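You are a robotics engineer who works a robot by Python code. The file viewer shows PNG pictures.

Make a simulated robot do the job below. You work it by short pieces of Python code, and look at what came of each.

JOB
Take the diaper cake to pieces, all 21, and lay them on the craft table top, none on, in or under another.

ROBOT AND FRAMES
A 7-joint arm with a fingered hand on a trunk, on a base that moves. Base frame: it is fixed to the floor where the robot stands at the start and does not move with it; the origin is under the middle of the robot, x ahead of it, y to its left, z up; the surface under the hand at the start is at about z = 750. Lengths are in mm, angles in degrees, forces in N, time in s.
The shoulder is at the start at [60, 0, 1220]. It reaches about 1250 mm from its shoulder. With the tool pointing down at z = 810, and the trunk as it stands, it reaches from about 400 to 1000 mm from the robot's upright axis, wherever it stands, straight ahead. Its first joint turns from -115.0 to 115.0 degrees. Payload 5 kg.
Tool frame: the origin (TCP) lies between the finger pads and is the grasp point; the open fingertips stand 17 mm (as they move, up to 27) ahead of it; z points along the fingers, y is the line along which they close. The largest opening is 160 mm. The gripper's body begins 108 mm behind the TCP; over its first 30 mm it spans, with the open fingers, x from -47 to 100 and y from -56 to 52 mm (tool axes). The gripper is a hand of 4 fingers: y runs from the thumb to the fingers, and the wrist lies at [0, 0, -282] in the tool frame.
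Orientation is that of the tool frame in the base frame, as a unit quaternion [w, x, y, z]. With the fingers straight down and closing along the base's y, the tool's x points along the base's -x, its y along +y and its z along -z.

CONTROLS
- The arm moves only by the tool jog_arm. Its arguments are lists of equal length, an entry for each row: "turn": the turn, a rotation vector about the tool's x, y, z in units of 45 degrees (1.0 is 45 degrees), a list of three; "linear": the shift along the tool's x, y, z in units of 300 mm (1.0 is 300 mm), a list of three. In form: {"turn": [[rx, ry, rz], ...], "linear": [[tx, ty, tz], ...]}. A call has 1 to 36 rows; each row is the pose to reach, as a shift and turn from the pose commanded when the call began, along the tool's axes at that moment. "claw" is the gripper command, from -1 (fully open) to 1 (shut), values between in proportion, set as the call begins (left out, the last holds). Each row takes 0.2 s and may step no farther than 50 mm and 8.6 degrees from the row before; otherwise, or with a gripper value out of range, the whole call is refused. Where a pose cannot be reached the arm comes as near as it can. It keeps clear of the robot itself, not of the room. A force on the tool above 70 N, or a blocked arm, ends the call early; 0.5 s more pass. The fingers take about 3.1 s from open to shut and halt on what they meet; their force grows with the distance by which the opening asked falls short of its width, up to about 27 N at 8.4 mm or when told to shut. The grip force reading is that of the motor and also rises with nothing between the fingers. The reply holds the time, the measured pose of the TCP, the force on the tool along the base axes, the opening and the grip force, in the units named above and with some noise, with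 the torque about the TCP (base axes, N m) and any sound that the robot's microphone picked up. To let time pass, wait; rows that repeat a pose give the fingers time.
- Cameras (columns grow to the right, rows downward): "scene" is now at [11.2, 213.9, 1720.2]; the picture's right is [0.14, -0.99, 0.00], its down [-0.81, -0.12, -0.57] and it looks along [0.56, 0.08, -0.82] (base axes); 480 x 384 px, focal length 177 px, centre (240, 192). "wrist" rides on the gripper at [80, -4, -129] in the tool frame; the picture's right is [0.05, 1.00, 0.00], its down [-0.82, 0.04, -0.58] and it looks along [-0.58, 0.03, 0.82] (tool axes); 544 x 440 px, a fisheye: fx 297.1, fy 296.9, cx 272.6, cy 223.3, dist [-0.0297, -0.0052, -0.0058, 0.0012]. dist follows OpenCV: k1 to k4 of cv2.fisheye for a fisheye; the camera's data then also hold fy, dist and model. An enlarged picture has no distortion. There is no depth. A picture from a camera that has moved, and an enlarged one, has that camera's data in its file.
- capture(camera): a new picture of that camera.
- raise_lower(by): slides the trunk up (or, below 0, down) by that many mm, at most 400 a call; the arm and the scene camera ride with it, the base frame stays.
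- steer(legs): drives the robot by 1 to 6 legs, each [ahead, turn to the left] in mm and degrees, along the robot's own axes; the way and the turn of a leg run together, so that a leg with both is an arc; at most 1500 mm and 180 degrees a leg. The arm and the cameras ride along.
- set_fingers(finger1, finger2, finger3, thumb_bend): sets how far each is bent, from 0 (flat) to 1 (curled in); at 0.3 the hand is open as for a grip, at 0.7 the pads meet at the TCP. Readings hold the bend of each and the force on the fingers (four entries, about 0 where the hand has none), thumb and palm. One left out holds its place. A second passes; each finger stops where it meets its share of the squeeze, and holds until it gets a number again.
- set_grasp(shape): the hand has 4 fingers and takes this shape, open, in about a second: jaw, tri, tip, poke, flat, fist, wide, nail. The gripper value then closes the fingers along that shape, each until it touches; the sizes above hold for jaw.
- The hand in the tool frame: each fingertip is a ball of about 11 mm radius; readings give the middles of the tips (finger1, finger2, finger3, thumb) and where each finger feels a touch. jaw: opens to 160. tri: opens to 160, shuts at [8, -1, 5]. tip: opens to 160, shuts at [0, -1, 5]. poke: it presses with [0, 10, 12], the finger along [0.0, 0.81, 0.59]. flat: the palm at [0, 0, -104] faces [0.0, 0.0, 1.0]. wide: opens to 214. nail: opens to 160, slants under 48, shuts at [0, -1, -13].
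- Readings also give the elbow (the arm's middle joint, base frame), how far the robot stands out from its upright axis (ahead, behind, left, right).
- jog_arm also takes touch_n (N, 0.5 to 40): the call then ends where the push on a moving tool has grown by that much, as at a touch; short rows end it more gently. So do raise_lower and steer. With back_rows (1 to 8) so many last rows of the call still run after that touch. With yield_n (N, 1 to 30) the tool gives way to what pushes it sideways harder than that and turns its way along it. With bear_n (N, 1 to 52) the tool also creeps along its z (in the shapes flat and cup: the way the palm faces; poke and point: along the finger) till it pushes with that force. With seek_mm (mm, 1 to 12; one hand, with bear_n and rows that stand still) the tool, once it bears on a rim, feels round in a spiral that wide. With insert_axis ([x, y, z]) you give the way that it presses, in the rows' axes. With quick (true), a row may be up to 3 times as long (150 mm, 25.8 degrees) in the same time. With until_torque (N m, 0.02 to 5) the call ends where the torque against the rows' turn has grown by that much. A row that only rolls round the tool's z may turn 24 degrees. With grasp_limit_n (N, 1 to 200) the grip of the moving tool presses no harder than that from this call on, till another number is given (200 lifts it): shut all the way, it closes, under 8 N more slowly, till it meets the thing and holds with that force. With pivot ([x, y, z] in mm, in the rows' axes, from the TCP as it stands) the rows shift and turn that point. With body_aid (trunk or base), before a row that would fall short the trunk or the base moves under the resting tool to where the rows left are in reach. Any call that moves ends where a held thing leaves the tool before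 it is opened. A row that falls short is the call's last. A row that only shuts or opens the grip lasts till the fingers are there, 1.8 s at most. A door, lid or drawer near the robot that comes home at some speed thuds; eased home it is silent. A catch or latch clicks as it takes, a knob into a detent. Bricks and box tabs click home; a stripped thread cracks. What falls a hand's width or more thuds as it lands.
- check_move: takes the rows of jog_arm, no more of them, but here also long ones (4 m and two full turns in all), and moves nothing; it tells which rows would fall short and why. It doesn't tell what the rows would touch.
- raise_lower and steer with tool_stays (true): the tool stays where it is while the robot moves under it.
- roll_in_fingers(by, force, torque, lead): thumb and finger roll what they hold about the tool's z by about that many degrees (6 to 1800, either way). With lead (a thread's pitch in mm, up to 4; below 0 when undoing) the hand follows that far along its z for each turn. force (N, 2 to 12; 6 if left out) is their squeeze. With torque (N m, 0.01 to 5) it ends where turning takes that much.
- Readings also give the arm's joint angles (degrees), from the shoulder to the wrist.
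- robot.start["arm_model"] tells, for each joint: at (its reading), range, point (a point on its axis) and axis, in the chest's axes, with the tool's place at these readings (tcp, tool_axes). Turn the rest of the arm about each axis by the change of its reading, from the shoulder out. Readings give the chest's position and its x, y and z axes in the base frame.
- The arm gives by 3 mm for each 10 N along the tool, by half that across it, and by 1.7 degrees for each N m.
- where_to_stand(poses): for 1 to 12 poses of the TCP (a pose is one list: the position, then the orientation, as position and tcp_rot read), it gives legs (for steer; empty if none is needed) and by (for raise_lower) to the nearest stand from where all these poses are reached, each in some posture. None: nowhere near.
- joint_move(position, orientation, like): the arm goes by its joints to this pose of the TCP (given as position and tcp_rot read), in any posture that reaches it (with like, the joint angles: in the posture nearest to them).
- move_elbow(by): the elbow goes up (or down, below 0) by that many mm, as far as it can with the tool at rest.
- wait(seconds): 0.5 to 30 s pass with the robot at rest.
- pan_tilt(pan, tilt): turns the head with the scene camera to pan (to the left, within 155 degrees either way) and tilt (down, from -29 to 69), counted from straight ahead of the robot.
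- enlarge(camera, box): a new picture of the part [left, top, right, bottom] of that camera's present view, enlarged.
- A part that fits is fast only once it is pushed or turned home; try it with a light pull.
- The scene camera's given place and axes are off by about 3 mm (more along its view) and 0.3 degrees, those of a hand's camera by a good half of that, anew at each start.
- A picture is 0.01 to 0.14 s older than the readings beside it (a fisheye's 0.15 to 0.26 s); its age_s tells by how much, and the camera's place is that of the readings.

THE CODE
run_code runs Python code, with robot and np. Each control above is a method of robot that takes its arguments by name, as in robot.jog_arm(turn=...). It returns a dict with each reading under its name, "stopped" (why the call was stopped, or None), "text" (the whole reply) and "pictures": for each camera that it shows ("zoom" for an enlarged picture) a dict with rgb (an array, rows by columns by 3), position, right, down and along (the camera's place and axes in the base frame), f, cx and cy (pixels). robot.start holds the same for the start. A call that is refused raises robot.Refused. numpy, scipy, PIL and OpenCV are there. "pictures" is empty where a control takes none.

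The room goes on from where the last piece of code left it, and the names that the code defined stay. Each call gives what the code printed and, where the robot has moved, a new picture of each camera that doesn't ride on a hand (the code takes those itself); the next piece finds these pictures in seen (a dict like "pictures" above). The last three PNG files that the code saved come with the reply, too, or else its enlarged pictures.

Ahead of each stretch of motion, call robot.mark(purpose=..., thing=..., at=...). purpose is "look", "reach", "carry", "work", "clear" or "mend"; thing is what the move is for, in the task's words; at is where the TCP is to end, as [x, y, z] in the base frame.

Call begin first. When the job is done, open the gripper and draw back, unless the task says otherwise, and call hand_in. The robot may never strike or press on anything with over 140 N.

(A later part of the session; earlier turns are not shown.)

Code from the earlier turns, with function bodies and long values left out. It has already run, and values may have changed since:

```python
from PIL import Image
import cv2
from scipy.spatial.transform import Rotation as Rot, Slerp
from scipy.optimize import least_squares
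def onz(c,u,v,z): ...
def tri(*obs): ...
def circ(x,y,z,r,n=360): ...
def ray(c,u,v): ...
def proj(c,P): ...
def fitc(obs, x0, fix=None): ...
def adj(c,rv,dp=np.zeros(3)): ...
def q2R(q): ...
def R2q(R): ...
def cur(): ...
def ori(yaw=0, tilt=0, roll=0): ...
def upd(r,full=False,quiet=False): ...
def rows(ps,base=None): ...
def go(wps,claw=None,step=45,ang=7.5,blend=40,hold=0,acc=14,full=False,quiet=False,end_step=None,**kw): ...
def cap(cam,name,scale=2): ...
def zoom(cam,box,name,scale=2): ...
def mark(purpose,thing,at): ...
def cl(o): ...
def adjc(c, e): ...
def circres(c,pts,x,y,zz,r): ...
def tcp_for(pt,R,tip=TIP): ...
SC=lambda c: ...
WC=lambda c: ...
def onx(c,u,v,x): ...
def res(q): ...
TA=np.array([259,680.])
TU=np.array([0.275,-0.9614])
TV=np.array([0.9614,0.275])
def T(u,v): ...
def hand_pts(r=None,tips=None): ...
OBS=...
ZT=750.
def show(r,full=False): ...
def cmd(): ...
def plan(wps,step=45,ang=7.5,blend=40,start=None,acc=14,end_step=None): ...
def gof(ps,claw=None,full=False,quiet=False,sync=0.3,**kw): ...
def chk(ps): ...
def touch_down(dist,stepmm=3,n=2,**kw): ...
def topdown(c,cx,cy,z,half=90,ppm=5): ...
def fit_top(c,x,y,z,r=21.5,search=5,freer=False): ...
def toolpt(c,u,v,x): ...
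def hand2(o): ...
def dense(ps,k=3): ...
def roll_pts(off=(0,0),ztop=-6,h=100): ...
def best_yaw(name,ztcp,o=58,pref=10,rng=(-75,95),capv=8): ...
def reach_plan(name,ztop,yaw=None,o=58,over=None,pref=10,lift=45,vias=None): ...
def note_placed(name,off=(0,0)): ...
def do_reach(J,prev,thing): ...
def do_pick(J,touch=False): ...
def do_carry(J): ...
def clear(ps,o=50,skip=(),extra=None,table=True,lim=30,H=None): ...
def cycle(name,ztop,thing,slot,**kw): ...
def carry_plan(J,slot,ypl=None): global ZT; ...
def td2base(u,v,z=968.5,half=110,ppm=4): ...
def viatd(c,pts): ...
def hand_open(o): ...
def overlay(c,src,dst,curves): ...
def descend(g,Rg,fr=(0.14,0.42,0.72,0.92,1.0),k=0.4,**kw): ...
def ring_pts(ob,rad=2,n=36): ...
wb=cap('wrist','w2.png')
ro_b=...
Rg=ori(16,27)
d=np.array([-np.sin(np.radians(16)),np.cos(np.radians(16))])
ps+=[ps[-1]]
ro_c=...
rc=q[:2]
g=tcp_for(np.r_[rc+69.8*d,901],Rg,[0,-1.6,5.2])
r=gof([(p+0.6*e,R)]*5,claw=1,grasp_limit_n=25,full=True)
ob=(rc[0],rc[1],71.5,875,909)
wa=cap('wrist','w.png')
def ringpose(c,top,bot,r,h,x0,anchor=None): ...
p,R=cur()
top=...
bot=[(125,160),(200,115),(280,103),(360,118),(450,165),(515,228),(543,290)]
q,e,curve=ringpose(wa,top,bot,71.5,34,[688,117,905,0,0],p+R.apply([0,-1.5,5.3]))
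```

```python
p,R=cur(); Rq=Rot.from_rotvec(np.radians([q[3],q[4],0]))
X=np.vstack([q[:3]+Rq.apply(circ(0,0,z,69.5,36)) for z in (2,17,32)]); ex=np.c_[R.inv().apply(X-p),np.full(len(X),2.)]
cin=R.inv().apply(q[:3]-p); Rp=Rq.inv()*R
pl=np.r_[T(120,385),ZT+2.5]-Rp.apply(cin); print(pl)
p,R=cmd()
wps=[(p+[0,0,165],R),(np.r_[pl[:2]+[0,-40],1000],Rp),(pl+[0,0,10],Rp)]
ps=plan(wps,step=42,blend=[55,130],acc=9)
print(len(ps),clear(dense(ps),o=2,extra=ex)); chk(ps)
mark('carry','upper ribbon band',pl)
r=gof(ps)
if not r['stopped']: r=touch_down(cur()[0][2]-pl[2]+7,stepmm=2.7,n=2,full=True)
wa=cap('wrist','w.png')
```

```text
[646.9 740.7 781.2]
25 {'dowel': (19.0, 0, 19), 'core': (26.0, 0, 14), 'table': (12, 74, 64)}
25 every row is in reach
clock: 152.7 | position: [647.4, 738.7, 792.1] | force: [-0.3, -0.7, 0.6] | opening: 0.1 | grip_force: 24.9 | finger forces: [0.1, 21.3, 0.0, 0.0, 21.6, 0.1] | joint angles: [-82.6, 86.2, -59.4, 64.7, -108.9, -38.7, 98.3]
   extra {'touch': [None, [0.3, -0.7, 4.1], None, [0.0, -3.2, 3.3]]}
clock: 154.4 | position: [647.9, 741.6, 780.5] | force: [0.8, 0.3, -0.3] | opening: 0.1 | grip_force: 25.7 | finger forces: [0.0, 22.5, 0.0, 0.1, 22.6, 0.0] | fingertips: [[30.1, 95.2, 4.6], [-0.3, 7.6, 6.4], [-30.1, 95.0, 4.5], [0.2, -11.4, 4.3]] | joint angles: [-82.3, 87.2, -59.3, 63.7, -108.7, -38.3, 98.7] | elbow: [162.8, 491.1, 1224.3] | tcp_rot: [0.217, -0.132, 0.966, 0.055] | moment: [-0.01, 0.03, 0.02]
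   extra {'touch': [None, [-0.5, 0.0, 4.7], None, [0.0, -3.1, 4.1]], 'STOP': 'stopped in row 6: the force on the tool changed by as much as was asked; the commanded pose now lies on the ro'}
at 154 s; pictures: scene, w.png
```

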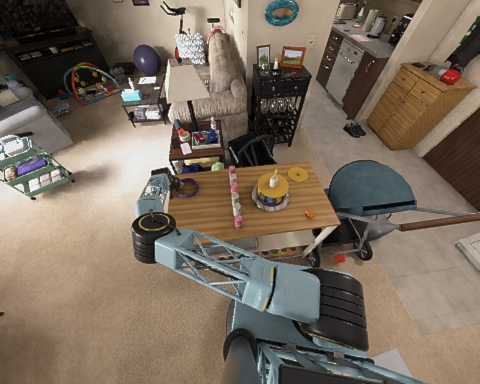

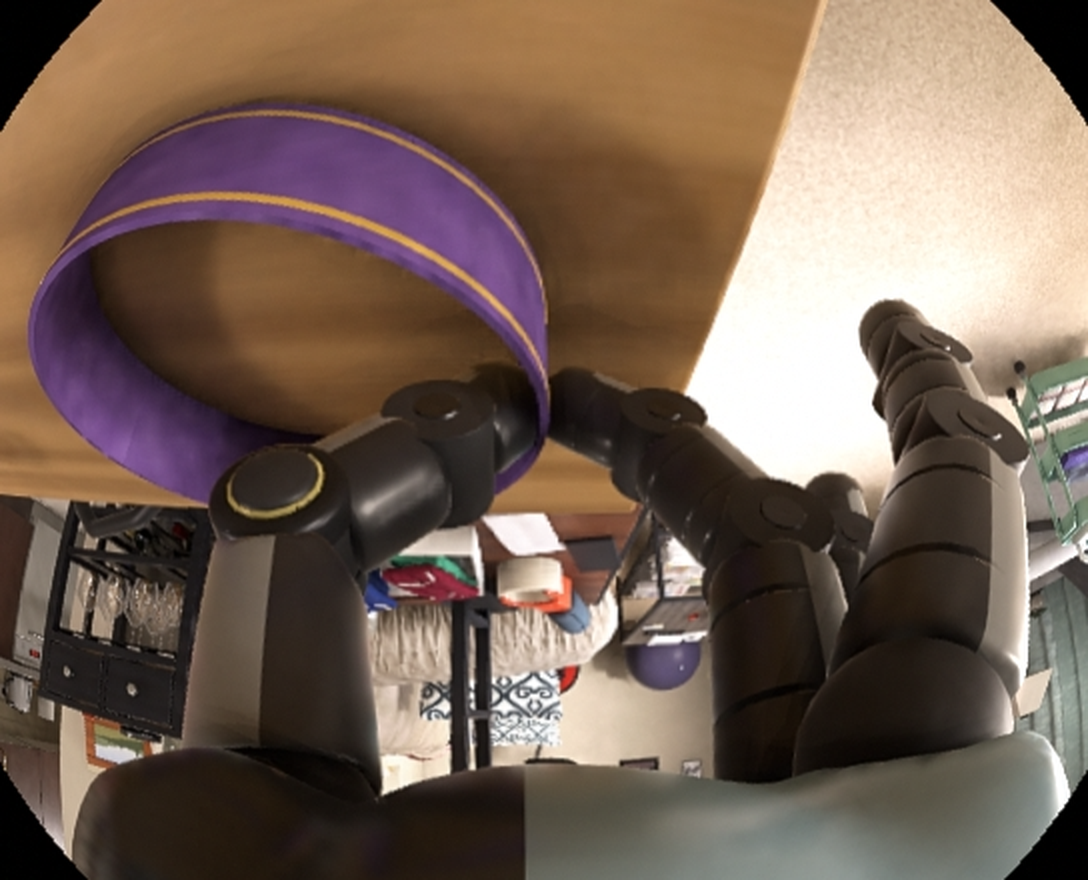

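```python
p,R=cur(); c_=p+R.apply(cin); OBS['Puring']=(c_[0],c_[1],72,750,786,68); print(c_)
Rg=ori(0,0); g=tcp_for([688.5,112,0],Rg,[0,-1.3,0]); g[2]=922; pre=g+[0,0,40]
p,R=cmd()
wps=[(p+[0,0,170],R),([680,300,1085],ori(5,6)),(np.r_[g[:2],1085],Rg),(pre,Rg)]
ps=[(p,R),(p+[0,0,.5],R)]+plan(wps,blend=[110,90,45],start=(p+[0,0,.5],R)); ps+=[ps[-1]]
print(len(ps),clear(dense(ps)[9:],o=58)); chk(ps)
mark('reach','middle cake board by its core',g)
gof(ps,claw=cl(58),grasp_limit_n=200,full=True)
wa=cap('wrist','w.png')
qc,sc=fit_top(wa,688.5,112,928,22); print(qc,sc)
overlay(wa,'w.png','w.png',[circ(qc[0],qc[1],928,22,24),circ(688.7,112,874,92.5,72)])
```

```text
[663.3 671.5 751.7]
26 {'dowel': (24.2, 58, 12), 'core': (19.2, 68, 0), 'Puring': (28.2, 0, 12), 'table': (29, 0, 32)}
26 every row is in reach
clock: 161.5 | position: [690.1, 109.5, 960.1] | force: [-0.3, -0.2, -0.2] | opening: 58.0 | grip_force: 0.0 | finger forces: [0.0, 0.0, 0.0, 0.1, 0.0, 0.0] | fingertips: [[30.2, 125.2, -15.7], [-0.6, 39.2, 6.4], [-29.6, 122.0, -12.7], [0.1, -41.9, 3.7]] | joint angles: [-53.5, 58.0, -62.8, 107.3, -117.2, -58.3, 52.1] | elbow: [346.6, 326.7, 1469.1] | tcp_rot: [-0.001, 0.0, 1.0, 0.002] | moment: [0.01, 0.02, 0.0]
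   OFF [ 1.6 -3.8 -1.9] [0.2 0.1 0. ]
[686.2 111.   22. ] 36.48441081749112
at 161 s; pictures: scene, w.png
```

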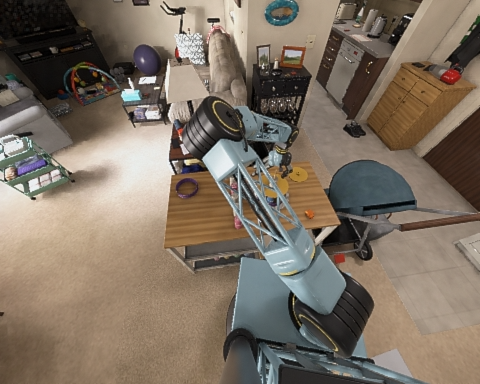

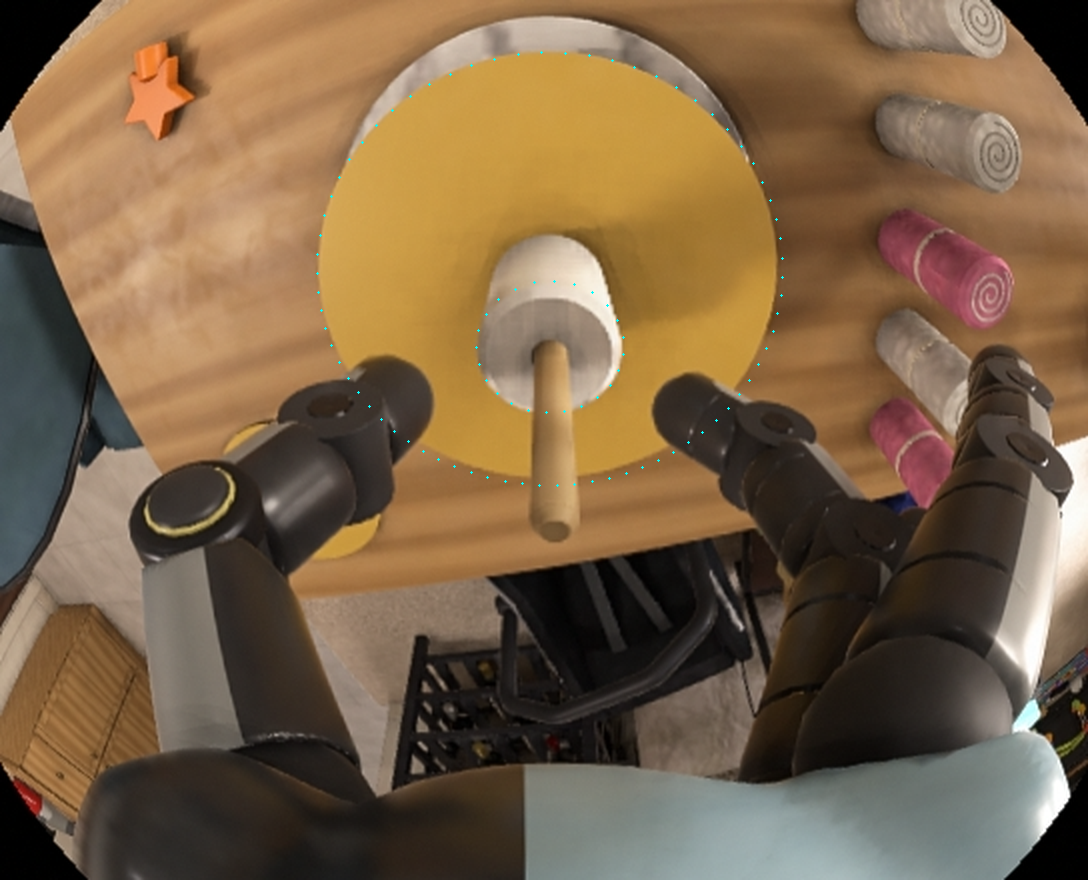

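```python
g=tcp_for([687,111.2,0],Rg,[0,-1.3,0]); g[2]=922
descend(g,Rg)
p,R=cmd(); e=g-cur()[0]; print(e)
r=gof([(p+0.7*e,R)]*5,claw=1,grasp_limit_n=18,full=True)
zg=cur()[0][2]
if 36<r['opening']<47:
    mark('carry','middle cake board',np.r_[T(905,232),802])
    p,R=cmd(); r=gof(plan([(p+[0,0,30],R)],step=8,acc=5),full=True)
wa=cap('wrist','w.png')
s10=zoom('scene',[248,160,298,212],'s.png')
```

```text
clock: 162.7 | position: [685.8, 116.0, 923.0] | force: [0.7, -0.6, 0.1] | opening: 58.0 | grip_force: 0.0 | finger forces: [0.0, 0.0, 0.0, 0.0, 0.1, 0.1] | joint angles: [-52.7, 60.1, -60.1, 107.8, -114.2, -55.8, 50.7]
[ 1.2 -3.5 -1. ]
clock: 164.2 | position: [686.3, 112.3, 920.6] | force: [-0.9, 0.0, 0.3] | opening: 38.6 | grip_force: 17.9 | finger forces: [0.1, 15.0, 0.0, 0.0, 15.2, 0.0] | fingertips: [[29.7, 116.0, -7.7], [-1.2, 28.3, 5.7], [-30.4, 112.8, -4.8], [0.4, -33.3, 4.5]] | joint angles: [-52.4, 60.2, -60.0, 107.8, -114.1, -55.7, 50.4] | elbow: [359.4, 325.8, 1448.8] | tcp_rot: [0.0, 0.0, 1.0, 0.002] | moment: [0.01, 0.07, -0.04]
   extra {'mean force': [-0.12, -0.01, 0.13], 'touch': [None, [-2.0, 21.0, 5.8], None, [0.4, -23.4, 3.9]]}
clock: 165.7 | position: [686.3, 113.8, 954.0] | force: [-0.2, 0.0, -0.7] | opening: 38.2 | grip_force: 18.1 | finger forces: [0.1, 15.6, 0.0, 0.0, 16.2, 0.1] | fingertips: [[29.3, 95.0, 4.7], [-1.2, 28.3, 5.7], [-30.2, 102.5, 2.4], [-0.1, -32.4, 4.1]] | joint angles: [-53.7, 58.1, -62.3, 107.8, -116.7, -57.7, 51.9] | elbow: [347.8, 323.6, 1463.5] | tcp_rot: [0.0, 0.0, 1.0, 0.002] | moment: [0.01, 0.0, 0.05]
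   extra {'touch': [None, [-2.1, 20.9, 6.1], None, [0.2, -23.3, 4.1]]}
   OFF [-0.8  2.3  2.5] [0.2 0.  0. ]
at 166 s; pictures: scene, w.png, s.png
```

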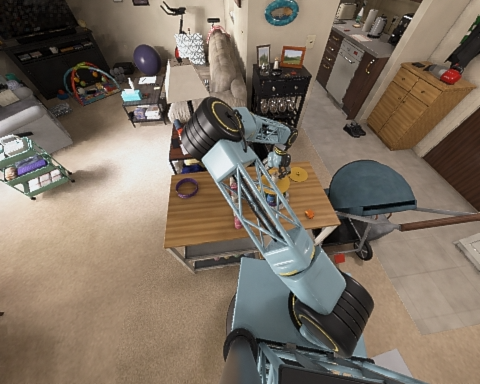

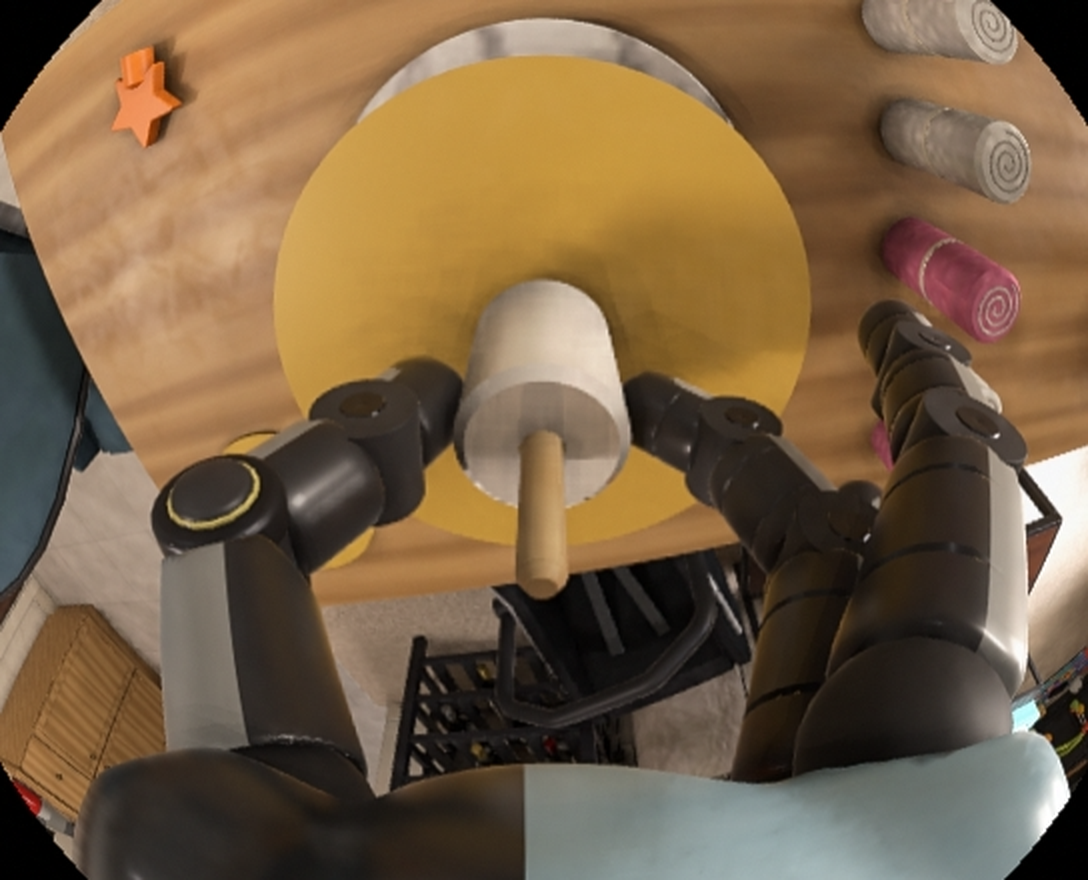

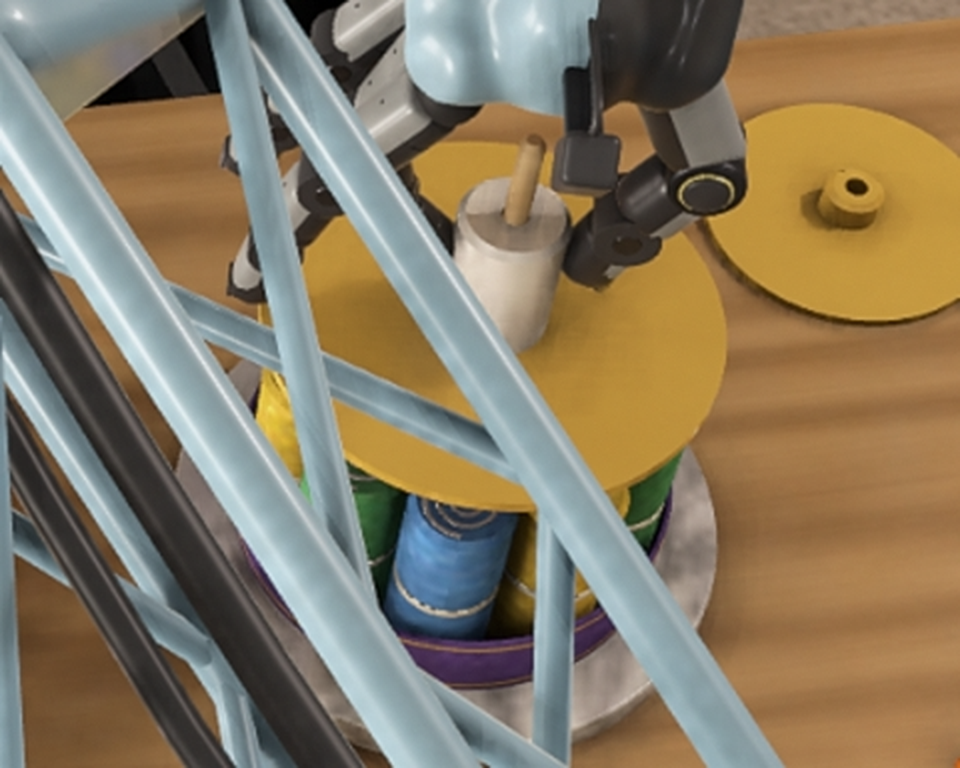

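```python
def UV(P): d=np.array(P)[:2]-TA; return np.array([d@TU,d@TV])
for uv in [(145,146),(180,101),(112,128)]: P=onz(wa,*uv,758); print('star',P,UV(P))
tb=fitc([(SC(s10),[(703,190),(730,135),(820,104),(900,115),(760,280),(880,318),(940,312)])],[902,-78,755,70],{2:755}); print(tb,UV(tb[0]))
ex=np.c_[circ(0,-1.3,zg-872,90,36),np.full(36,3.)]; ex=np.vstack([ex,np.c_[circ(0,-1.3,zg-872,50,18),np.full(18,3.)],np.c_[circ(0,-1.3,zg-872,20,12),np.full(12,3.)]])
del OBS['core']; OBS['lower']=(687.5,112,95,767,869); OBS['dowel']=(687.5,111.8,4,869,1009)
Rp=ori(-8,0); pl=tcp_for(np.r_[T(905,231),0],Rp,[0,-1.3,0]); pl[2]=ZT+1+zg-869; print(pl)
p,R=cmd()
ps1=plan([(p+[0,0,135],R)],step=20,acc=7,end_step=18)
wps=[(p+[0,0,175],R),(np.r_[pl[:2]+[0,-5],1110],Rp),(pl+[0,0,10],Rp)]
ps=plan(wps,step=30,blend=[45,70],acc=6)
print(len(ps),clear(dense(ps),o=40,extra=ex)); print([q[0].round().tolist() for q in ps[:12]]); chk(ps)
```

```text
star [ 617.4 -138.4  758. ] [885.4 119.5]
star [ 593.4 -107.8  758. ] [849.3 104.9]
star [ 598.4 -167.2  758. ] [907.9  93.4]
(array([902.5, -78.3, 755. ,  70.1]), 1.13) [906.  410.1]
[ 730.1 -125.3  802.6]
27 {'plate': (29.3, 80, 70), 'lower': (6.9, 80, 35), 'dowel': (11.9, 0, 121), 'topboard': (17.8, 80, 79), 'star': (11.7, 79, 98), 'table': (11, 80, 63)}
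[[687.0, 112.0, 958.0], [687.0, 112.0, 970.0], [687.0, 112.0, 988.0], [687.0, 112.0, 1011.0], [687.0, 112.0, 1040.0], [687.0, 112.0, 1070.0], [687.0, 110.0, 1099.0], [690.0, 92.0, 1121.0], [696.0, 63.0, 1124.0], [701.0, 34.0, 1122.0], [706.0, 5.0, 1120.0], [711.0, -24.0, 1118.0]]
27 every row is in reach
at 166 s; pictures: scene
```

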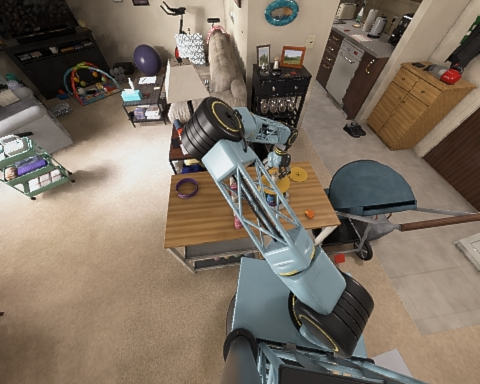

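```python
Rp=ori(-35,0); pl=tcp_for(np.r_[T(912,231),0],Rp,[0,-1.3,0]); pl[2]=ZT+1+zg-869
p,R=cmd()
wps=[(p+[0,0,175],R),(np.r_[pl[:2]+[0,-5],1105],Rp),(pl+[0,0,10],Rp)]
ps=plan(wps,step=27,blend=[45,80],acc=6)
print(len(ps),clear(dense(ps),o=40,extra=ex))
mark('carry','middle cake board',pl)
r=gof(ps)
if not r['stopped']: r=touch_down(cur()[0][2]-pl[2]+7,stepmm=2.7,n=2,full=True)
wa=cap('wrist','w.png')
s11=zoom('scene',[248,165,298,212],'s.png')
```

```text
29 {'dowel': (11.9, 0, 121), 'topboard': (17.7, 86, 76), 'star': (13.3, 82, 95), 'table': (11, 86, 63)}
clock: 171.8 | position: [731.1, -132.6, 812.6] | force: [-0.3, 0.5, -1.4] | opening: 37.9 | grip_force: 17.3 | finger forces: [0.1, 15.9, 0.0, 0.0, 16.2, 0.1] | joint angles: [-27.1, 73.2, -56.9, 98.0, -104.9, -55.8, 63.8]
   extra {'touch': [None, [-1.8, 20.9, 5.8], None, [0.1, -22.3, 3.5]]}
clock: 173.5 | position: [732.6, -134.2, 802.5] | force: [-0.2, 0.2, 2.5] | opening: 37.8 | grip_force: 18.2 | finger forces: [0.0, 16.0, 0.0, 0.1, 16.6, 0.1] | fingertips: [[29.8, 94.7, 4.9], [-1.2, 28.3, 5.7], [-30.6, 96.4, 4.7], [-0.1, -32.4, 4.1]] | joint angles: [-26.8, 73.8, -56.3, 97.8, -104.2, -55.3, 63.4] | elbow: [509.3, 184.8, 1337.0] | tcp_rot: [0.003, 0.301, 0.954, -0.001] | moment: [0.02, -0.03, 0.02]
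   extra {'touch': [None, [-1.9, 20.6, 6.8], None, [-1.2, -22.4, 4.4]], 'STOP': 'stopped in row 6: the force on the tool changed by as much as was asked; the commanded pose now lies on the ro'}
at 173 s; pictures: scene, w.png, s.png
```

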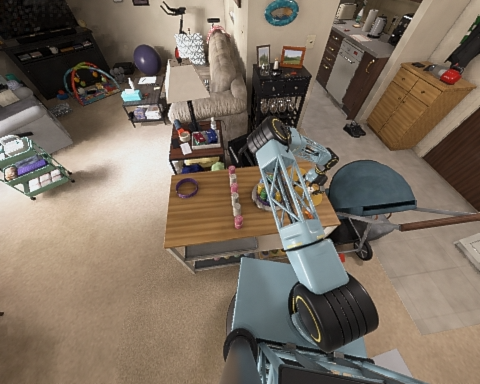

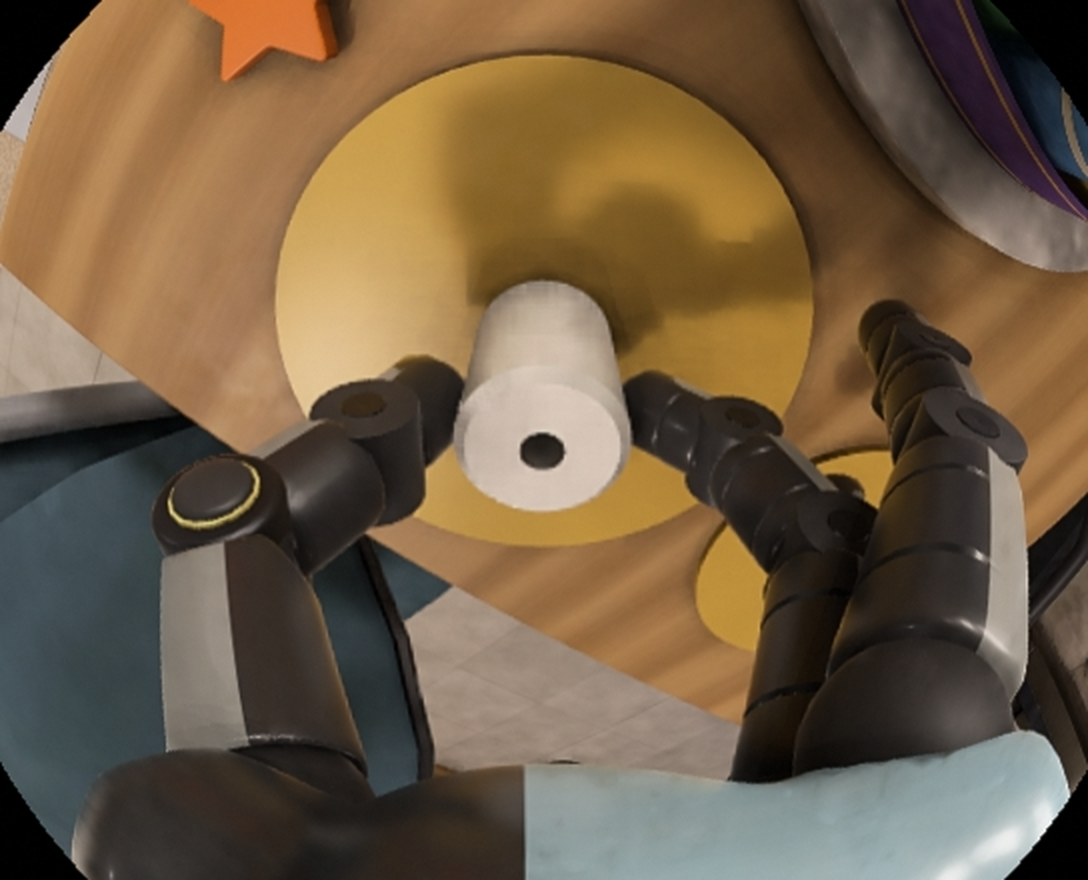

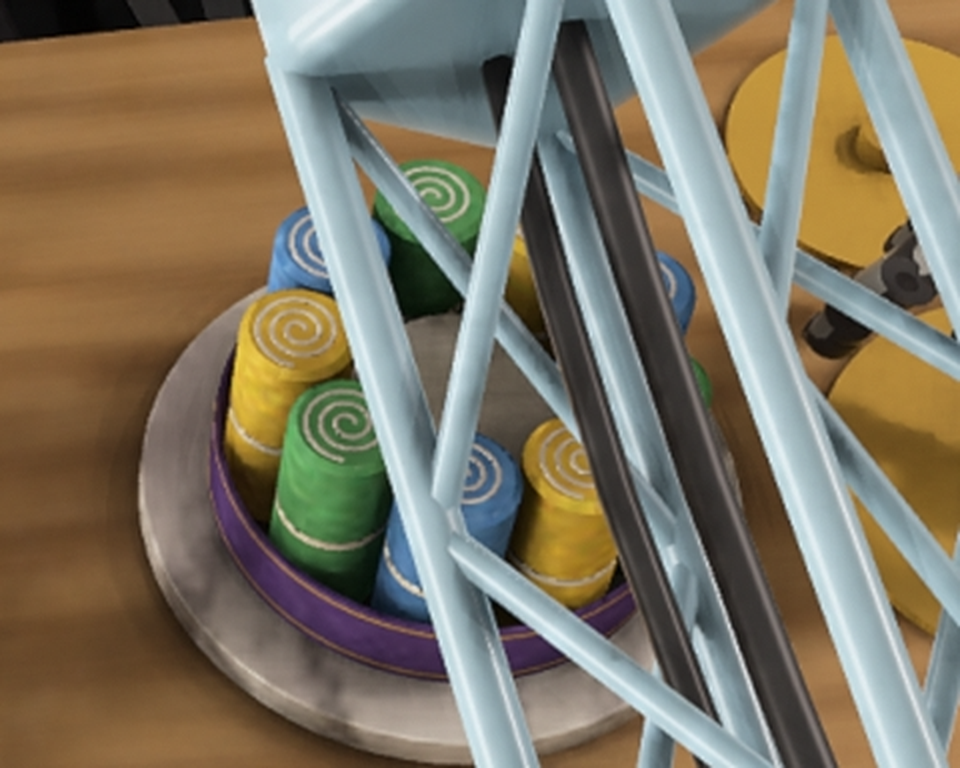

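```python
_h2=hand2
def hand2(o):
    h=o/2; S=[]
    def seg(a,b,ra,rb,n=5):
        for t in np.linspace(0,1,n): S.append(list(np.array(a)+(np.array(b)-np.array(a))*t)+[ra+(rb-ra)*t])
    seg((0,h+10,6),(0,h+28,-16),11,13); seg((0,h+28,-16),(0,.7*h+46,-54),13,15); seg((0,.7*h+46,-54),(0,45,-105),15,15)
    seg((0,-h-12.5,4),(0,-h-22,-21),12,15); seg((0,-h-23,-21),(0,-.7*h-46,-57),16,19); seg((0,-.7*h-46,-57),(0,-40,-105),19,18)
    for x in(-30,30):
        for y,z in((95,5),(103,1),(116,-7),(125,-15),(85,-22),(102,-38),(78,-40),(72,-58),(78,-68),(60,-82),(48,-98)): S.append([x,y,z,12])
    for x in np.linspace(-42,42,6):
        for y in np.linspace(-49,49,7):
            if abs(x)>41 or abs(y)>48:
                for z in(-112,-130,-150): S.append([x,y,z,8.5])
            else: S.append([x,y,-112,8.5])
    for z in(-190,-230,-282): S.append([0,0,z,55])
    S+= [[80,-4,-129,26],[60,-4,-135,24],[60,0,-160,22]]
    return np.array(S)
p,R=cur(); OBS['midboard']=(p[0],p[1],93,750,757); OBS['midcore']=(p[0],p[1],22,750,814)
AX=np.array([687.5,111.8]); OBS.pop('lower',None)
OBS['lring']=(AX[0],AX[1],93,767,803,89.5); OBS['lcore']=(AX[0],AX[1],43,767,827); OBS['dowel']=(AX[0],AX[1],4,827,1010)
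cols={178:'blue',138:'green',98:'yellow',58:'blue',18:'green',-22:'yellow',-62:'blue',-102:'green',-142:'yellow'}
for a in cols:
    x,y=AX+66*np.array([np.cos(np.radians(a)),np.sin(np.radians(a))]); OBS[f'L{a}']=(x,y,22,767.5,868.5)
for a in (138,98,18): print(a,OBS[f'L{a}'][:2],fit_top(SC(s11),*OBS[f'L{a}'][:2],864,22))
TIPR=np.array([0,-1.3,5.])
def gpose(name,yaw,tilt,depth=11):
    R=ori(yaw,tilt); x,y=OBS[name][:2]; return tcp_for([x,y,OBS[name][4]-depth],R,TIPR),R
def cand(name,o=56,yaws=range(-96,121,6),tilts=(-30,-20,-10,0,10,20,30,40),pref=16,top=4):
    res=[]; Ho=hand2(o); Hc=hand2(42)
    for yw in yaws:
        for t in tilts:
            g,R=gpose(name,yw,t)
            c=clear([(g,R),(g+[0,0,20],R),(g+[0,0,45],R)],H=Ho,skip=(name,),lim=1e9,table=False); c2=clear([(g,R)],H=Hc,skip=(name,),lim=1e9,table=False)
            dw=min(c['dowel'][0],c2['dowel'][0]); m=min(min(v[0] for k,v in c.items() if k!='dowel'),min(v[0] for k,v in c2.items() if k!='dowel'))
            res.append((round(min(m,7,dw*0.6)-0.02*abs(yw-pref)-0.04*abs(t),2),yw,t,m,dw))
    res.sort(reverse=True); return res[:top]
import time; t0=time.time()
for a in (98,138,178): print(a,cand(f'L{a}',top=3))
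print(time.time()-t0)
```

```text
138 (np.float64(638.452441518492), np.float64(155.96262001968466)) (array([641.7, 154. ,  22. ]), np.float64(26.93277521325085))
98 (np.float64(678.3145753366357), np.float64(177.15769253694364)) (array([677.8, 177.7,  22. ]), np.float64(39.191392447600876))
18 (np.float64(750.2697300754801), np.float64(132.19512162874653)) (array([745.3, 132.2,  22. ]), np.float64(34.34463750239498))
98 [(1.16, 18, -20, 2.0, 5.4), (1.06, 12, -30, 2.6, 3.9), (1.04, 0, 20, 3.2, 3.6)]
138 [(-0.2, 36, 10, 2.9, 1.0), (-0.24, 42, 20, 4.4, 1.8), (-0.32, 42, 30, 1.4, 5.5)]
178 [(-0.04, 78, 20, 2.0, 5.4), (-0.22, 84, 30, 2.6, 3.9), (-0.24, 96, -20, 3.2, 3.6)]
2.1091809272766113
at 173 s; pictures: none, as the robot has not moved
```

```python
p,R=cmd(); look=np.array([700,100,1055.])
wps=[(np.r_[p[:2],1040],ori(-25,0)),(look,ori(0,0))]
ps=[(p,R),(p+[0,0,.5],R)]+plan(wps,blend=[100],start=(p+[0,0,.5],R)); ps+=[ps[-1]]*2
print(len(ps),clear(dense(ps)[9:],o=56))
mark('reach','diaper rolls of the lower tier',look)
gof(ps,claw=cl(54),grasp_limit_n=200)
wl=cap('wrist','w.png')
u,v=proj(wl,[AX[0],AX[1],827])[0]/2
wz=zoom('wrist',[u-35,v-35,u+35,v+35],'w2z.png')
```

```text
17 {'dowel': (23.2, 25, 41), 'midcore': (6.2, 0, 15)}
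clock: 178.0 | position: [700.2, 99.2, 1055.2] | force: [0.1, -0.2, -0.7] | opening: 54.6 | grip_force: 0.0 | finger forces: [0.1, 0.1, 0.0, 0.0, 0.1, 0.0] | joint angles: [-55.1, 52.6, -69.0, 104.3, -125.0, -64.5, 56.0]
   extra {'mean force': [-0.24, 0.15, -0.4]}
at 178 s; pictures: scene, w.png, w2z.png
```

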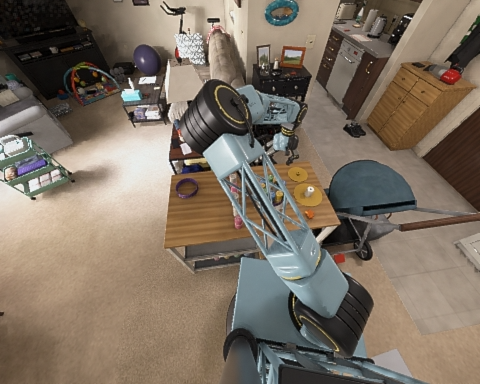

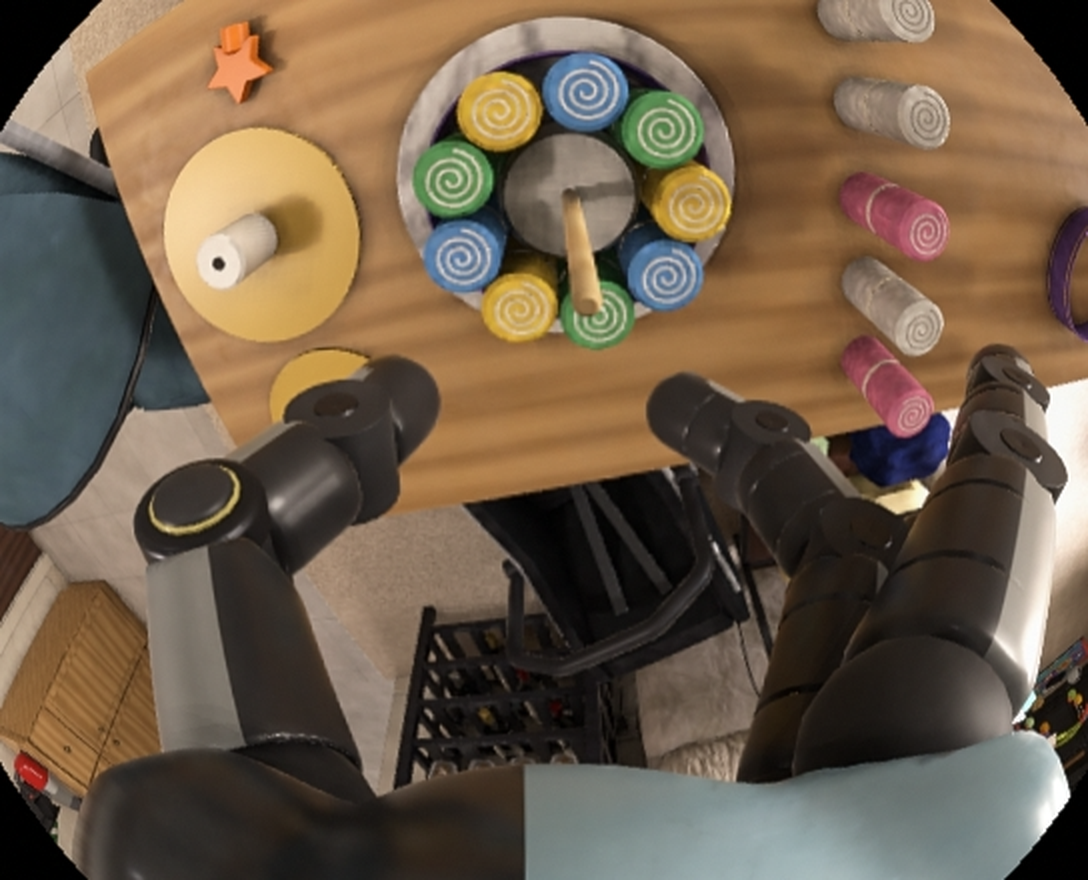

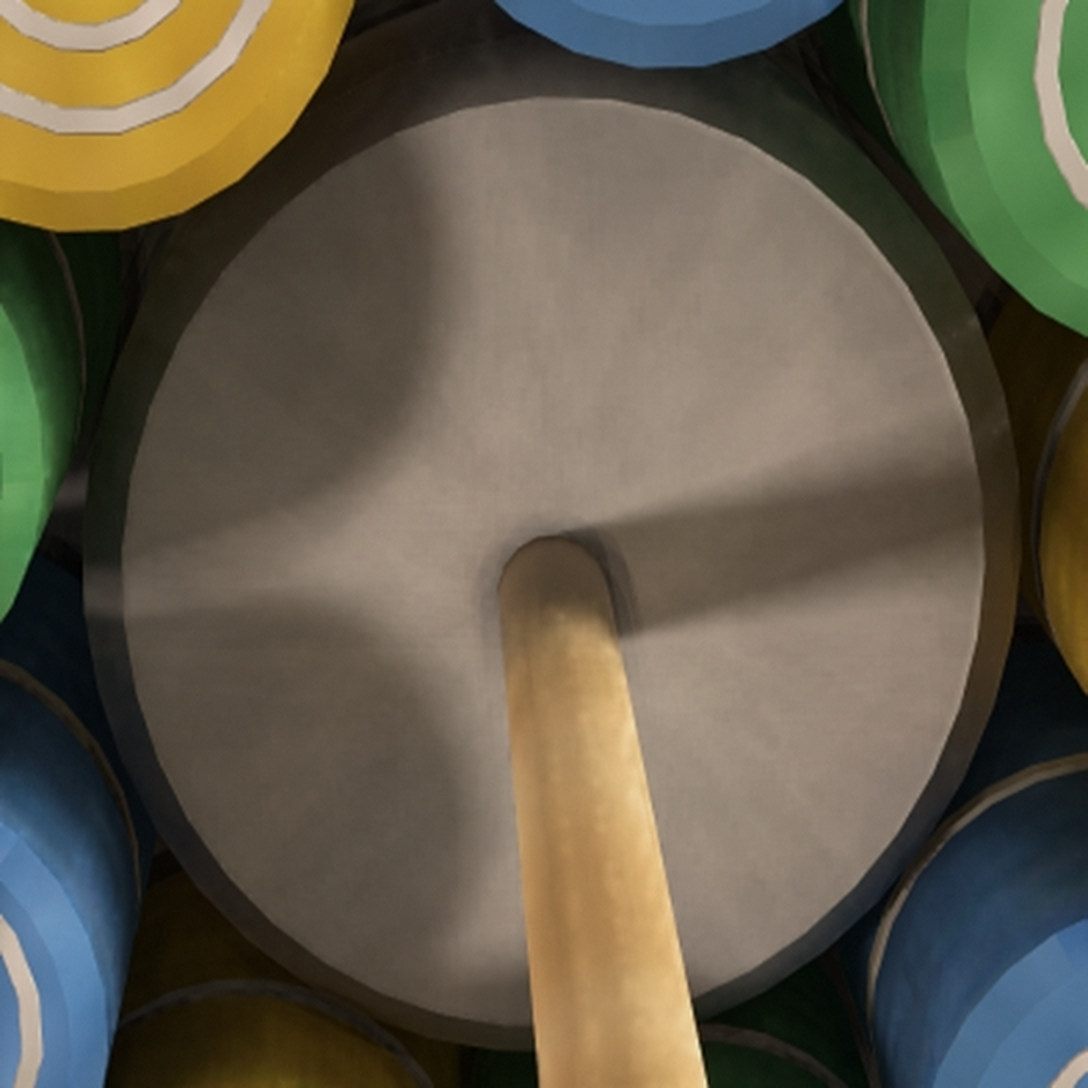

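```python
im,to=topdown(wl,*AX,864,half=110,ppm=4)
for a in cols:
    q,sc=fit_top(wl,*OBS[f'L{a}'][:2],864,22,search=6); OBS[f'L{a}']=(q[0],q[1],22,767.5,868.5); print(a,q[:2],round(sc,1),np.hypot(*(q[:2]-AX)).round(1)); cv2.circle(im,to(*q[:2]),88,(0,255,255),1)
Image.fromarray(im).save('td.png')
cen=np.mean([OBS[f'L{a}'][:2] for a in cols],0); print('mean',cen)
print('core',fitc([(wz,[(84,560),(110,380),(1000,370),(1020,520),(990,720),(900,880),(700,1025),(530,1050),(330,1000),(170,860),(100,690)])],[687,112,824,43],{2:824}), onz(wz,555,590,827))
t0=time.time()
for a in (98,138,178,58): print(a,cand(f'L{a}',o=51,tilts=(-50,-40,-30,-20,20,30,40,50),yaws=range(a-90-30,a-90+31,3),top=4))
```

```text
178 [621.5 115.9] 53.0 66.1
138 [638.7 158. ] 39.8 67.2
98 [678.8 179.2] 49.4 67.9
58 [722.7 169.3] 44.6 67.4
18 [748.5 127.9] 32.6 63.1
-22 [748.2  87.1] 43.2 65.5
-62 [718.2  54. ] 44.2 65.4
-102 [673.   48.2] 47.6 65.2
-142 [635.   72.7] 56.0 65.5
mean [687.2 112.5]
core (array([687.9, 113.9, 824. ,  42.8]), 0.22) [687.9 114.1 827. ]
98 [(1.94, 5, 30, 3.4, 5.6), (1.92, 14, -20, 3.9, 4.6), (1.66, -1, 20, 2.8, 6.3), (1.4, 11, -30, 2.7, 6.8)]
138 [(1.64, 39, 20, 2.9, 5.1), (1.44, 54, -20, 4.4, 5.0), (1.4, 51, -30, 3.3, 6.9), (0.98, 57, -20, 2.6, 7.7)]
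178 [(0.6, 91, -30, 3.3, 6.1), (0.58, 79, 20, 3.1, 4.4), (0.28, 97, -20, 2.7, 7.0), (0.28, 94, -20, 4.5, 4.4)]
58 [(1.38, -35, 30, 3.6, 6.3), (0.96, -41, 20, 2.9, 7.0), (0.64, -38, 20, 4.7, 4.2), (0.28, -26, -20, 2.6, 3.2)]
at 178 s; pictures: td.png
```

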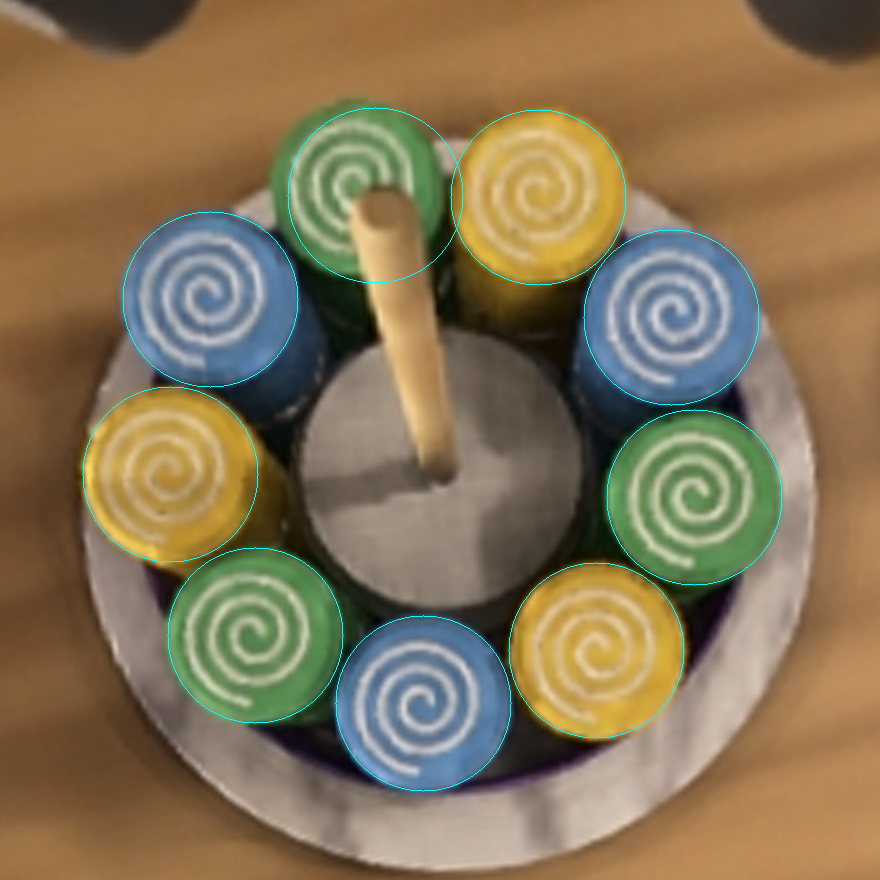

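```python
OBS['L18']=(751,132.7,22,767.5,868.5)
for a in cols: o_=OBS[f'L{a}']; OBS[f'L{a}']=(o_[0],o_[1]-1.3)+o_[2:]
AX=np.array([687.7,112.4]); OBS['lring']=(AX[0],AX[1],93,767,803,89.5); OBS['lcore']=(AX[0],AX[1],43,767,827); OBS['dowel']=(AX[0],AX[1],4,827,1010); OBS['plate']=(AX[0],AX[1],120,750,767)
def cand(name,o=56,yaws=range(-102,150,6),tilts=(-40,-30,-20,-10,0,10,20,30,40),pref=16,top=4,depth=10):
    res=[]; Ho=hand2(o); Hc=hand2(42)
    for yw in yaws:
        for t in tilts:
            g,R=gpose(name,yw,t,depth)
            c=clear([(g,R)],H=Ho,skip=(name,),lim=1e9,table=False)
            if min(v[0] for v in c.values())<0: continue
            c=clear([(g,R),(g+[0,0,20],R),(g+[0,0,45],R)],H=Ho,skip=(name,),lim=1e9,table=False); c2=clear([(g,R)],H=Hc,skip=(name,),lim=1e9,table=False)
            dw=min(c['dowel'][0],c2['dowel'][0]); m=min(min(v[0] for k,v in c.items() if k!='dowel'),min(v[0] for k,v in c2.items() if k!='dowel'))
            res.append((round(min(m,7,dw*0.6)-0.02*abs(yw-pref)-0.04*abs(t),2),yw,t,m,dw))
    res.sort(reverse=True); return res[:top]
save=dict(OBS)
for order in ([98,138,178,-142,-102,58,18,-62,-22],[98,138,178,-142,-102,-62,-22,18,58]):
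    OBS.clear(); OBS.update(save)
    for a in order:
        print(a,cand(f'L{a}',o=51 if a==98 else 56,top=3)); del OBS[f'L{a}']
    print()
OBS.clear(); OBS.update(save)
```

```text
98 [(1.64, 0, 20, 3.5, 4.6), (1.22, 12, -30, 2.5, 5.9), (1.08, -6, 10, 2.1, 3.2)]
138 [(5.2, 66, -20, 8.7, 12.2), (4.34, 60, -30, 8.0, 10.7), (4.08, 72, -20, 6.0, 17.4)]
178 [(4.36, 108, -20, 20.4, 13.8), (4.28, 132, -10, 10.1, 12.3), (4.24, 114, -20, 19.1, 19.0)]
-142 [(6.16, -6, 10, 8.3, 14.9), (5.76, -6, 20, 8.4, 32.3), (5.36, -6, 30, 8.6, 33.1)]
-102 [(6.32, 30, 10, 10.7, 11.9), (6.2, 36, 10, 7.4, 17.4), (6.16, 18, 20, 17.0, 14.4)]
58 [(4.88, 102, -10, 9.6, 13.9), (4.8, -54, 20, 20.4, 15.1), (4.72, -78, 10, 10.2, 13.6)]
18 [(5.72, 60, -10, 8.8, 15.0), (5.32, 60, -20, 8.9, 21.6), (5.2, 66, -20, 12.1, 24.6)]
-62 [(5.48, 72, 10, 9.2, 13.9), (5.32, 60, 20, 15.5, 17.0), (5.2, 66, 20, 12.5, 23.9)]
-22 [(6.56, 18, -10, 20.2, 16.5), (6.36, 12, -10, 21.3, 11.4), (6.16, 18, -20, 20.2, 20.8)]

98 [(1.64, 0, 20, 3.5, 4.6), (1.22, 12, -30, 2.5, 5.9), (1.08, -6, 10, 2.1, 3.2)]
138 [(5.2, 66, -20, 8.7, 12.2), (4.34, 60, -30, 8.0, 10.7), (4.08, 72, -20, 6.0, 17.4)]
178 [(4.36, 108, -20, 20.4, 13.8), (4.28, 132, -10, 10.1, 12.3), (4.24, 114, -20, 19.1, 19.0)]
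-142 [(6.16, -6, 10, 8.3, 14.9), (5.76, -6, 20, 8.4, 32.3), (5.36, -6, 30, 8.6, 33.1)]
-102 [(6.32, 30, 10, 10.7, 11.9), (6.2, 36, 10, 7.4, 17.4), (6.16, 18, 20, 17.0, 14.4)]
-62 [(5.48, 72, 10, 9.2, 13.9), (5.32, 60, 20, 15.5, 17.0), (5.2, 66, 20, 12.5, 23.9)]
-22 [(4.96, -66, -10, 8.9, 12.3), (4.64, 114, 10, 8.2, 16.0), (4.6, 96, 20, 17.7, 13.7)]
18 [(5.68, -30, -10, 12.1, 11.8), (5.4, -24, -20, 8.7, 15.5), (5.28, -24, -10, 8.8, 10.8)]
58 [(6.52, 12, -10, 20.7, 12.3), (6.16, 18, -20, 21.4, 14.7), (6.12, 12, -20, 20.7, 17.4)]
at 178 s; pictures: none, as the robot has not moved
```

```python
def clr(ps,H,skip=()):
    P=np.array([q[0] for q in ps]); M=np.array([q[1].as_matrix() for q in ps])
    X=P[:,None,:]+np.einsum('nij,kj->nki',M,H[:,:3]); out={}
    for k,ob in OBS.items():
        if k in skip: continue
        x,y,r,z0,z1=ob[:5]
        rho=np.hypot(X[...,0]-x,X[...,1]-y); dr=rho-r
        if len(ob)>5: dr=np.maximum(dr,ob[5]-rho)
        dz=np.maximum(X[...,2]-z1,z0-X[...,2])
        out[k]=(np.where((dr>0)&(dz>0),np.hypot(dr,dz),np.maximum(dr,dz))-H[:,3]).min(1)
    return out
def margin(ps,H,start,skip=(),want=20):
    # wanted clearance shrinks to that of the end poses near the ends
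    d=[start]+dense2(ps,start); c=clr(d,H,skip); P=np.array([q[0] for q in d])
    s0=np.linalg.norm(P-P[0],axis=1); s1=np.linalg.norm(P-P[-1],axis=1); m=1e9; wk=None
    for k,v in c.items():
        need=np.minimum(want,np.minimum(v[0]-1.2+np.maximum(0,s0-115)*0.25,v[-1]-1.5+np.maximum(0,s1-115)*0.25))
        if k=='dowel': need=np.minimum(want,np.minimum(v[0]-1.2+np.maximum(0,s0-40)*0.15,v[-1]-1.5+np.maximum(0,s1-20)*0.15))
        if (v-need).min()<m: m=(v-need).min(); wk=k
    return m,wk,{k:round(float(v.min()),1) for k,v in c.items() if v.min()<15}
def dense2(ps,prev,k=3):
    out=[]
    for q in ps:
        rv=(prev[1].inv()*q[1]).as_rotvec()
        for t in np.arange(1,k+1)/k: out.append((prev[0]+(q[0]-prev[0])*t,prev[1]*Rot.from_rotvec(rv*t)))
        prev=q
    return out
def yt(R):
    y=R.apply([0,1,0]); yw=np.degrees(np.arctan2(-y[0],y[1])); z=Rot.from_euler('z',-yw,degrees=True).apply(R.apply([0,0,1])); return yw,np.degrees(np.arctan2(z[0],-z[2]))
def away(g,R,H):
    best=max(np.linspace(0,2*np.pi,24,endpoint=False),key=lambda a:clr([(g+[15*np.cos(a),15*np.sin(a),40],R)],H)['dowel'][0])
    return np.array([np.cos(best),np.sin(best),0])
def plen(ps,p): P=np.array([p]+[q[0] for q in ps]); return np.linalg.norm(np.diff(P,axis=0),axis=1).sum()
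def reach2(name,yaw,tilt,o=56,release=True,depth=10):
    g,Rg=gpose(name,yaw,tilt,depth); H=hand2(o); aw=away(g,Rg,H); pre=g+aw*8+[0,0,32]
    p,R=cmd(); y0,t0=yt(R); mid=lambda f:ori(y0+(yaw-y0)*f,t0+(tilt-t0)*f)
    st=(p+[0,0,.5],R) if release else (p,R); C=[]
    for hz in (935,980,1060):
      for off in (25,60,100):
        for side in (0,1,-1):
            v1=np.r_[p[:2],max(hz,p[2])]; v2=np.r_[(g+aw*off)[:2],hz if release else min(hz,p[2])]
            d=v2-v1; n=np.array([-d[1],d[0],0])/max(np.linalg.norm(d[:2]),1)
            wps=([(v1,mid(0.15))] if release else [])+([((v1+v2)/2+n*side*110+d*0.15,mid(0.65))] if side else [])+[(v2,Rg),(pre,Rg)]
            ps=plan(wps,blend=[60]*(len(wps)-2)+[45] if not side else [60]*(len(wps)-3)+[110,45],start=st)
            C.append((plen(ps,p),ps,(hz,off,side)))
    C.sort(key=lambda c:c[0]); best=None
    for L,ps,key in C:
        m,wk,c=margin(ps,H,st)
        if best is None or m>best[0]: best=(m,wk,c,ps,key)
        if m>=0: break
    m,wk,c,ps,key=best
    if release: ps=[(p,R),st]+ps
    ps=ps+[ps[-1]]*2
    print(name,'reach',key,'m',round(m,1),wk,'rows',len(ps),c)
    if m<-1.5: raise RuntimeError('no clear reach')
    return dict(ps=ps,g=g,Rg=Rg,name=name,ztop=OBS[name][4],o=o,yaw=yaw,tilt=tilt,aw=aw,depth=depth)
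def do_reach2(J,thing):
    r=robot.check_move(**rows(J['ps'],cmd()))
    if 'every row is in reach' not in r['text']: print(r['text']); raise RuntimeError('reach')
    mark('reach',thing,J['g']); J['thing']=thing
    r=gof(J['ps'],claw=cl(J['o']),grasp_limit_n=200)
    if r['stopped']: raise RuntimeError('stopped')
    c=cap('wrist','w.png'); n=J['name']; old=np.array(OBS[n][:2])
    q,sc=fit_top(c,*old,864,22,search=5); print('fit',n,old,'->',q[:2],round(sc,1)); J['c']=c; J['q']=q
    overlay(c,'w.png','w.png',[circ(q[0],q[1],864,22,36),circ(AX[0],AX[1],824,43,36),np.array([[AX[0],AX[1],z] for z in range(827,1010,10)])])
J=reach2('L98',3,27,o=51,release=False)
print(J['aw'],[q[0].round().tolist() for q in J['ps']])
do_reach2(J,'yellow diaper roll, lower tier')
```

```text
L98 reach (1060, 25, 0) m 1.3 dowel rows 12 {'dowel': 13.2, 'L98': 13.5}
[-0.9  0.5  0. ] [[697.0, 107.0, 1055.0], [690.0, 121.0, 1055.0], [679.0, 142.0, 1055.0], [668.0, 165.0, 1054.0], [661.0, 180.0, 1045.0], [659.0, 189.0, 1006.0], [663.0, 187.0, 964.0], [666.0, 185.0, 929.0], [669.0, 184.0, 906.0], [670.0, 183.0, 895.0], [670.0, 183.0, 895.0], [670.0, 183.0, 895.0]]
clock: 180.5 | position: [668.7, 182.3, 894.4] | force: [0.4, -0.4, -0.3] | opening: 52.3 | grip_force: 0.1 | finger forces: [0.1, 0.0, 0.0, 0.0, 0.1, 0.0] | joint angles: [-65.4, 58.2, -55.2, 125.5, -63.5, -32.6, 11.7]
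   extra {'mean force': [0.11, 0.29, -0.36]}
fit L98 [678.8 177.9] -> [682.8 177.6] 30.3
at 181 s; pictures: scene, w.png
```

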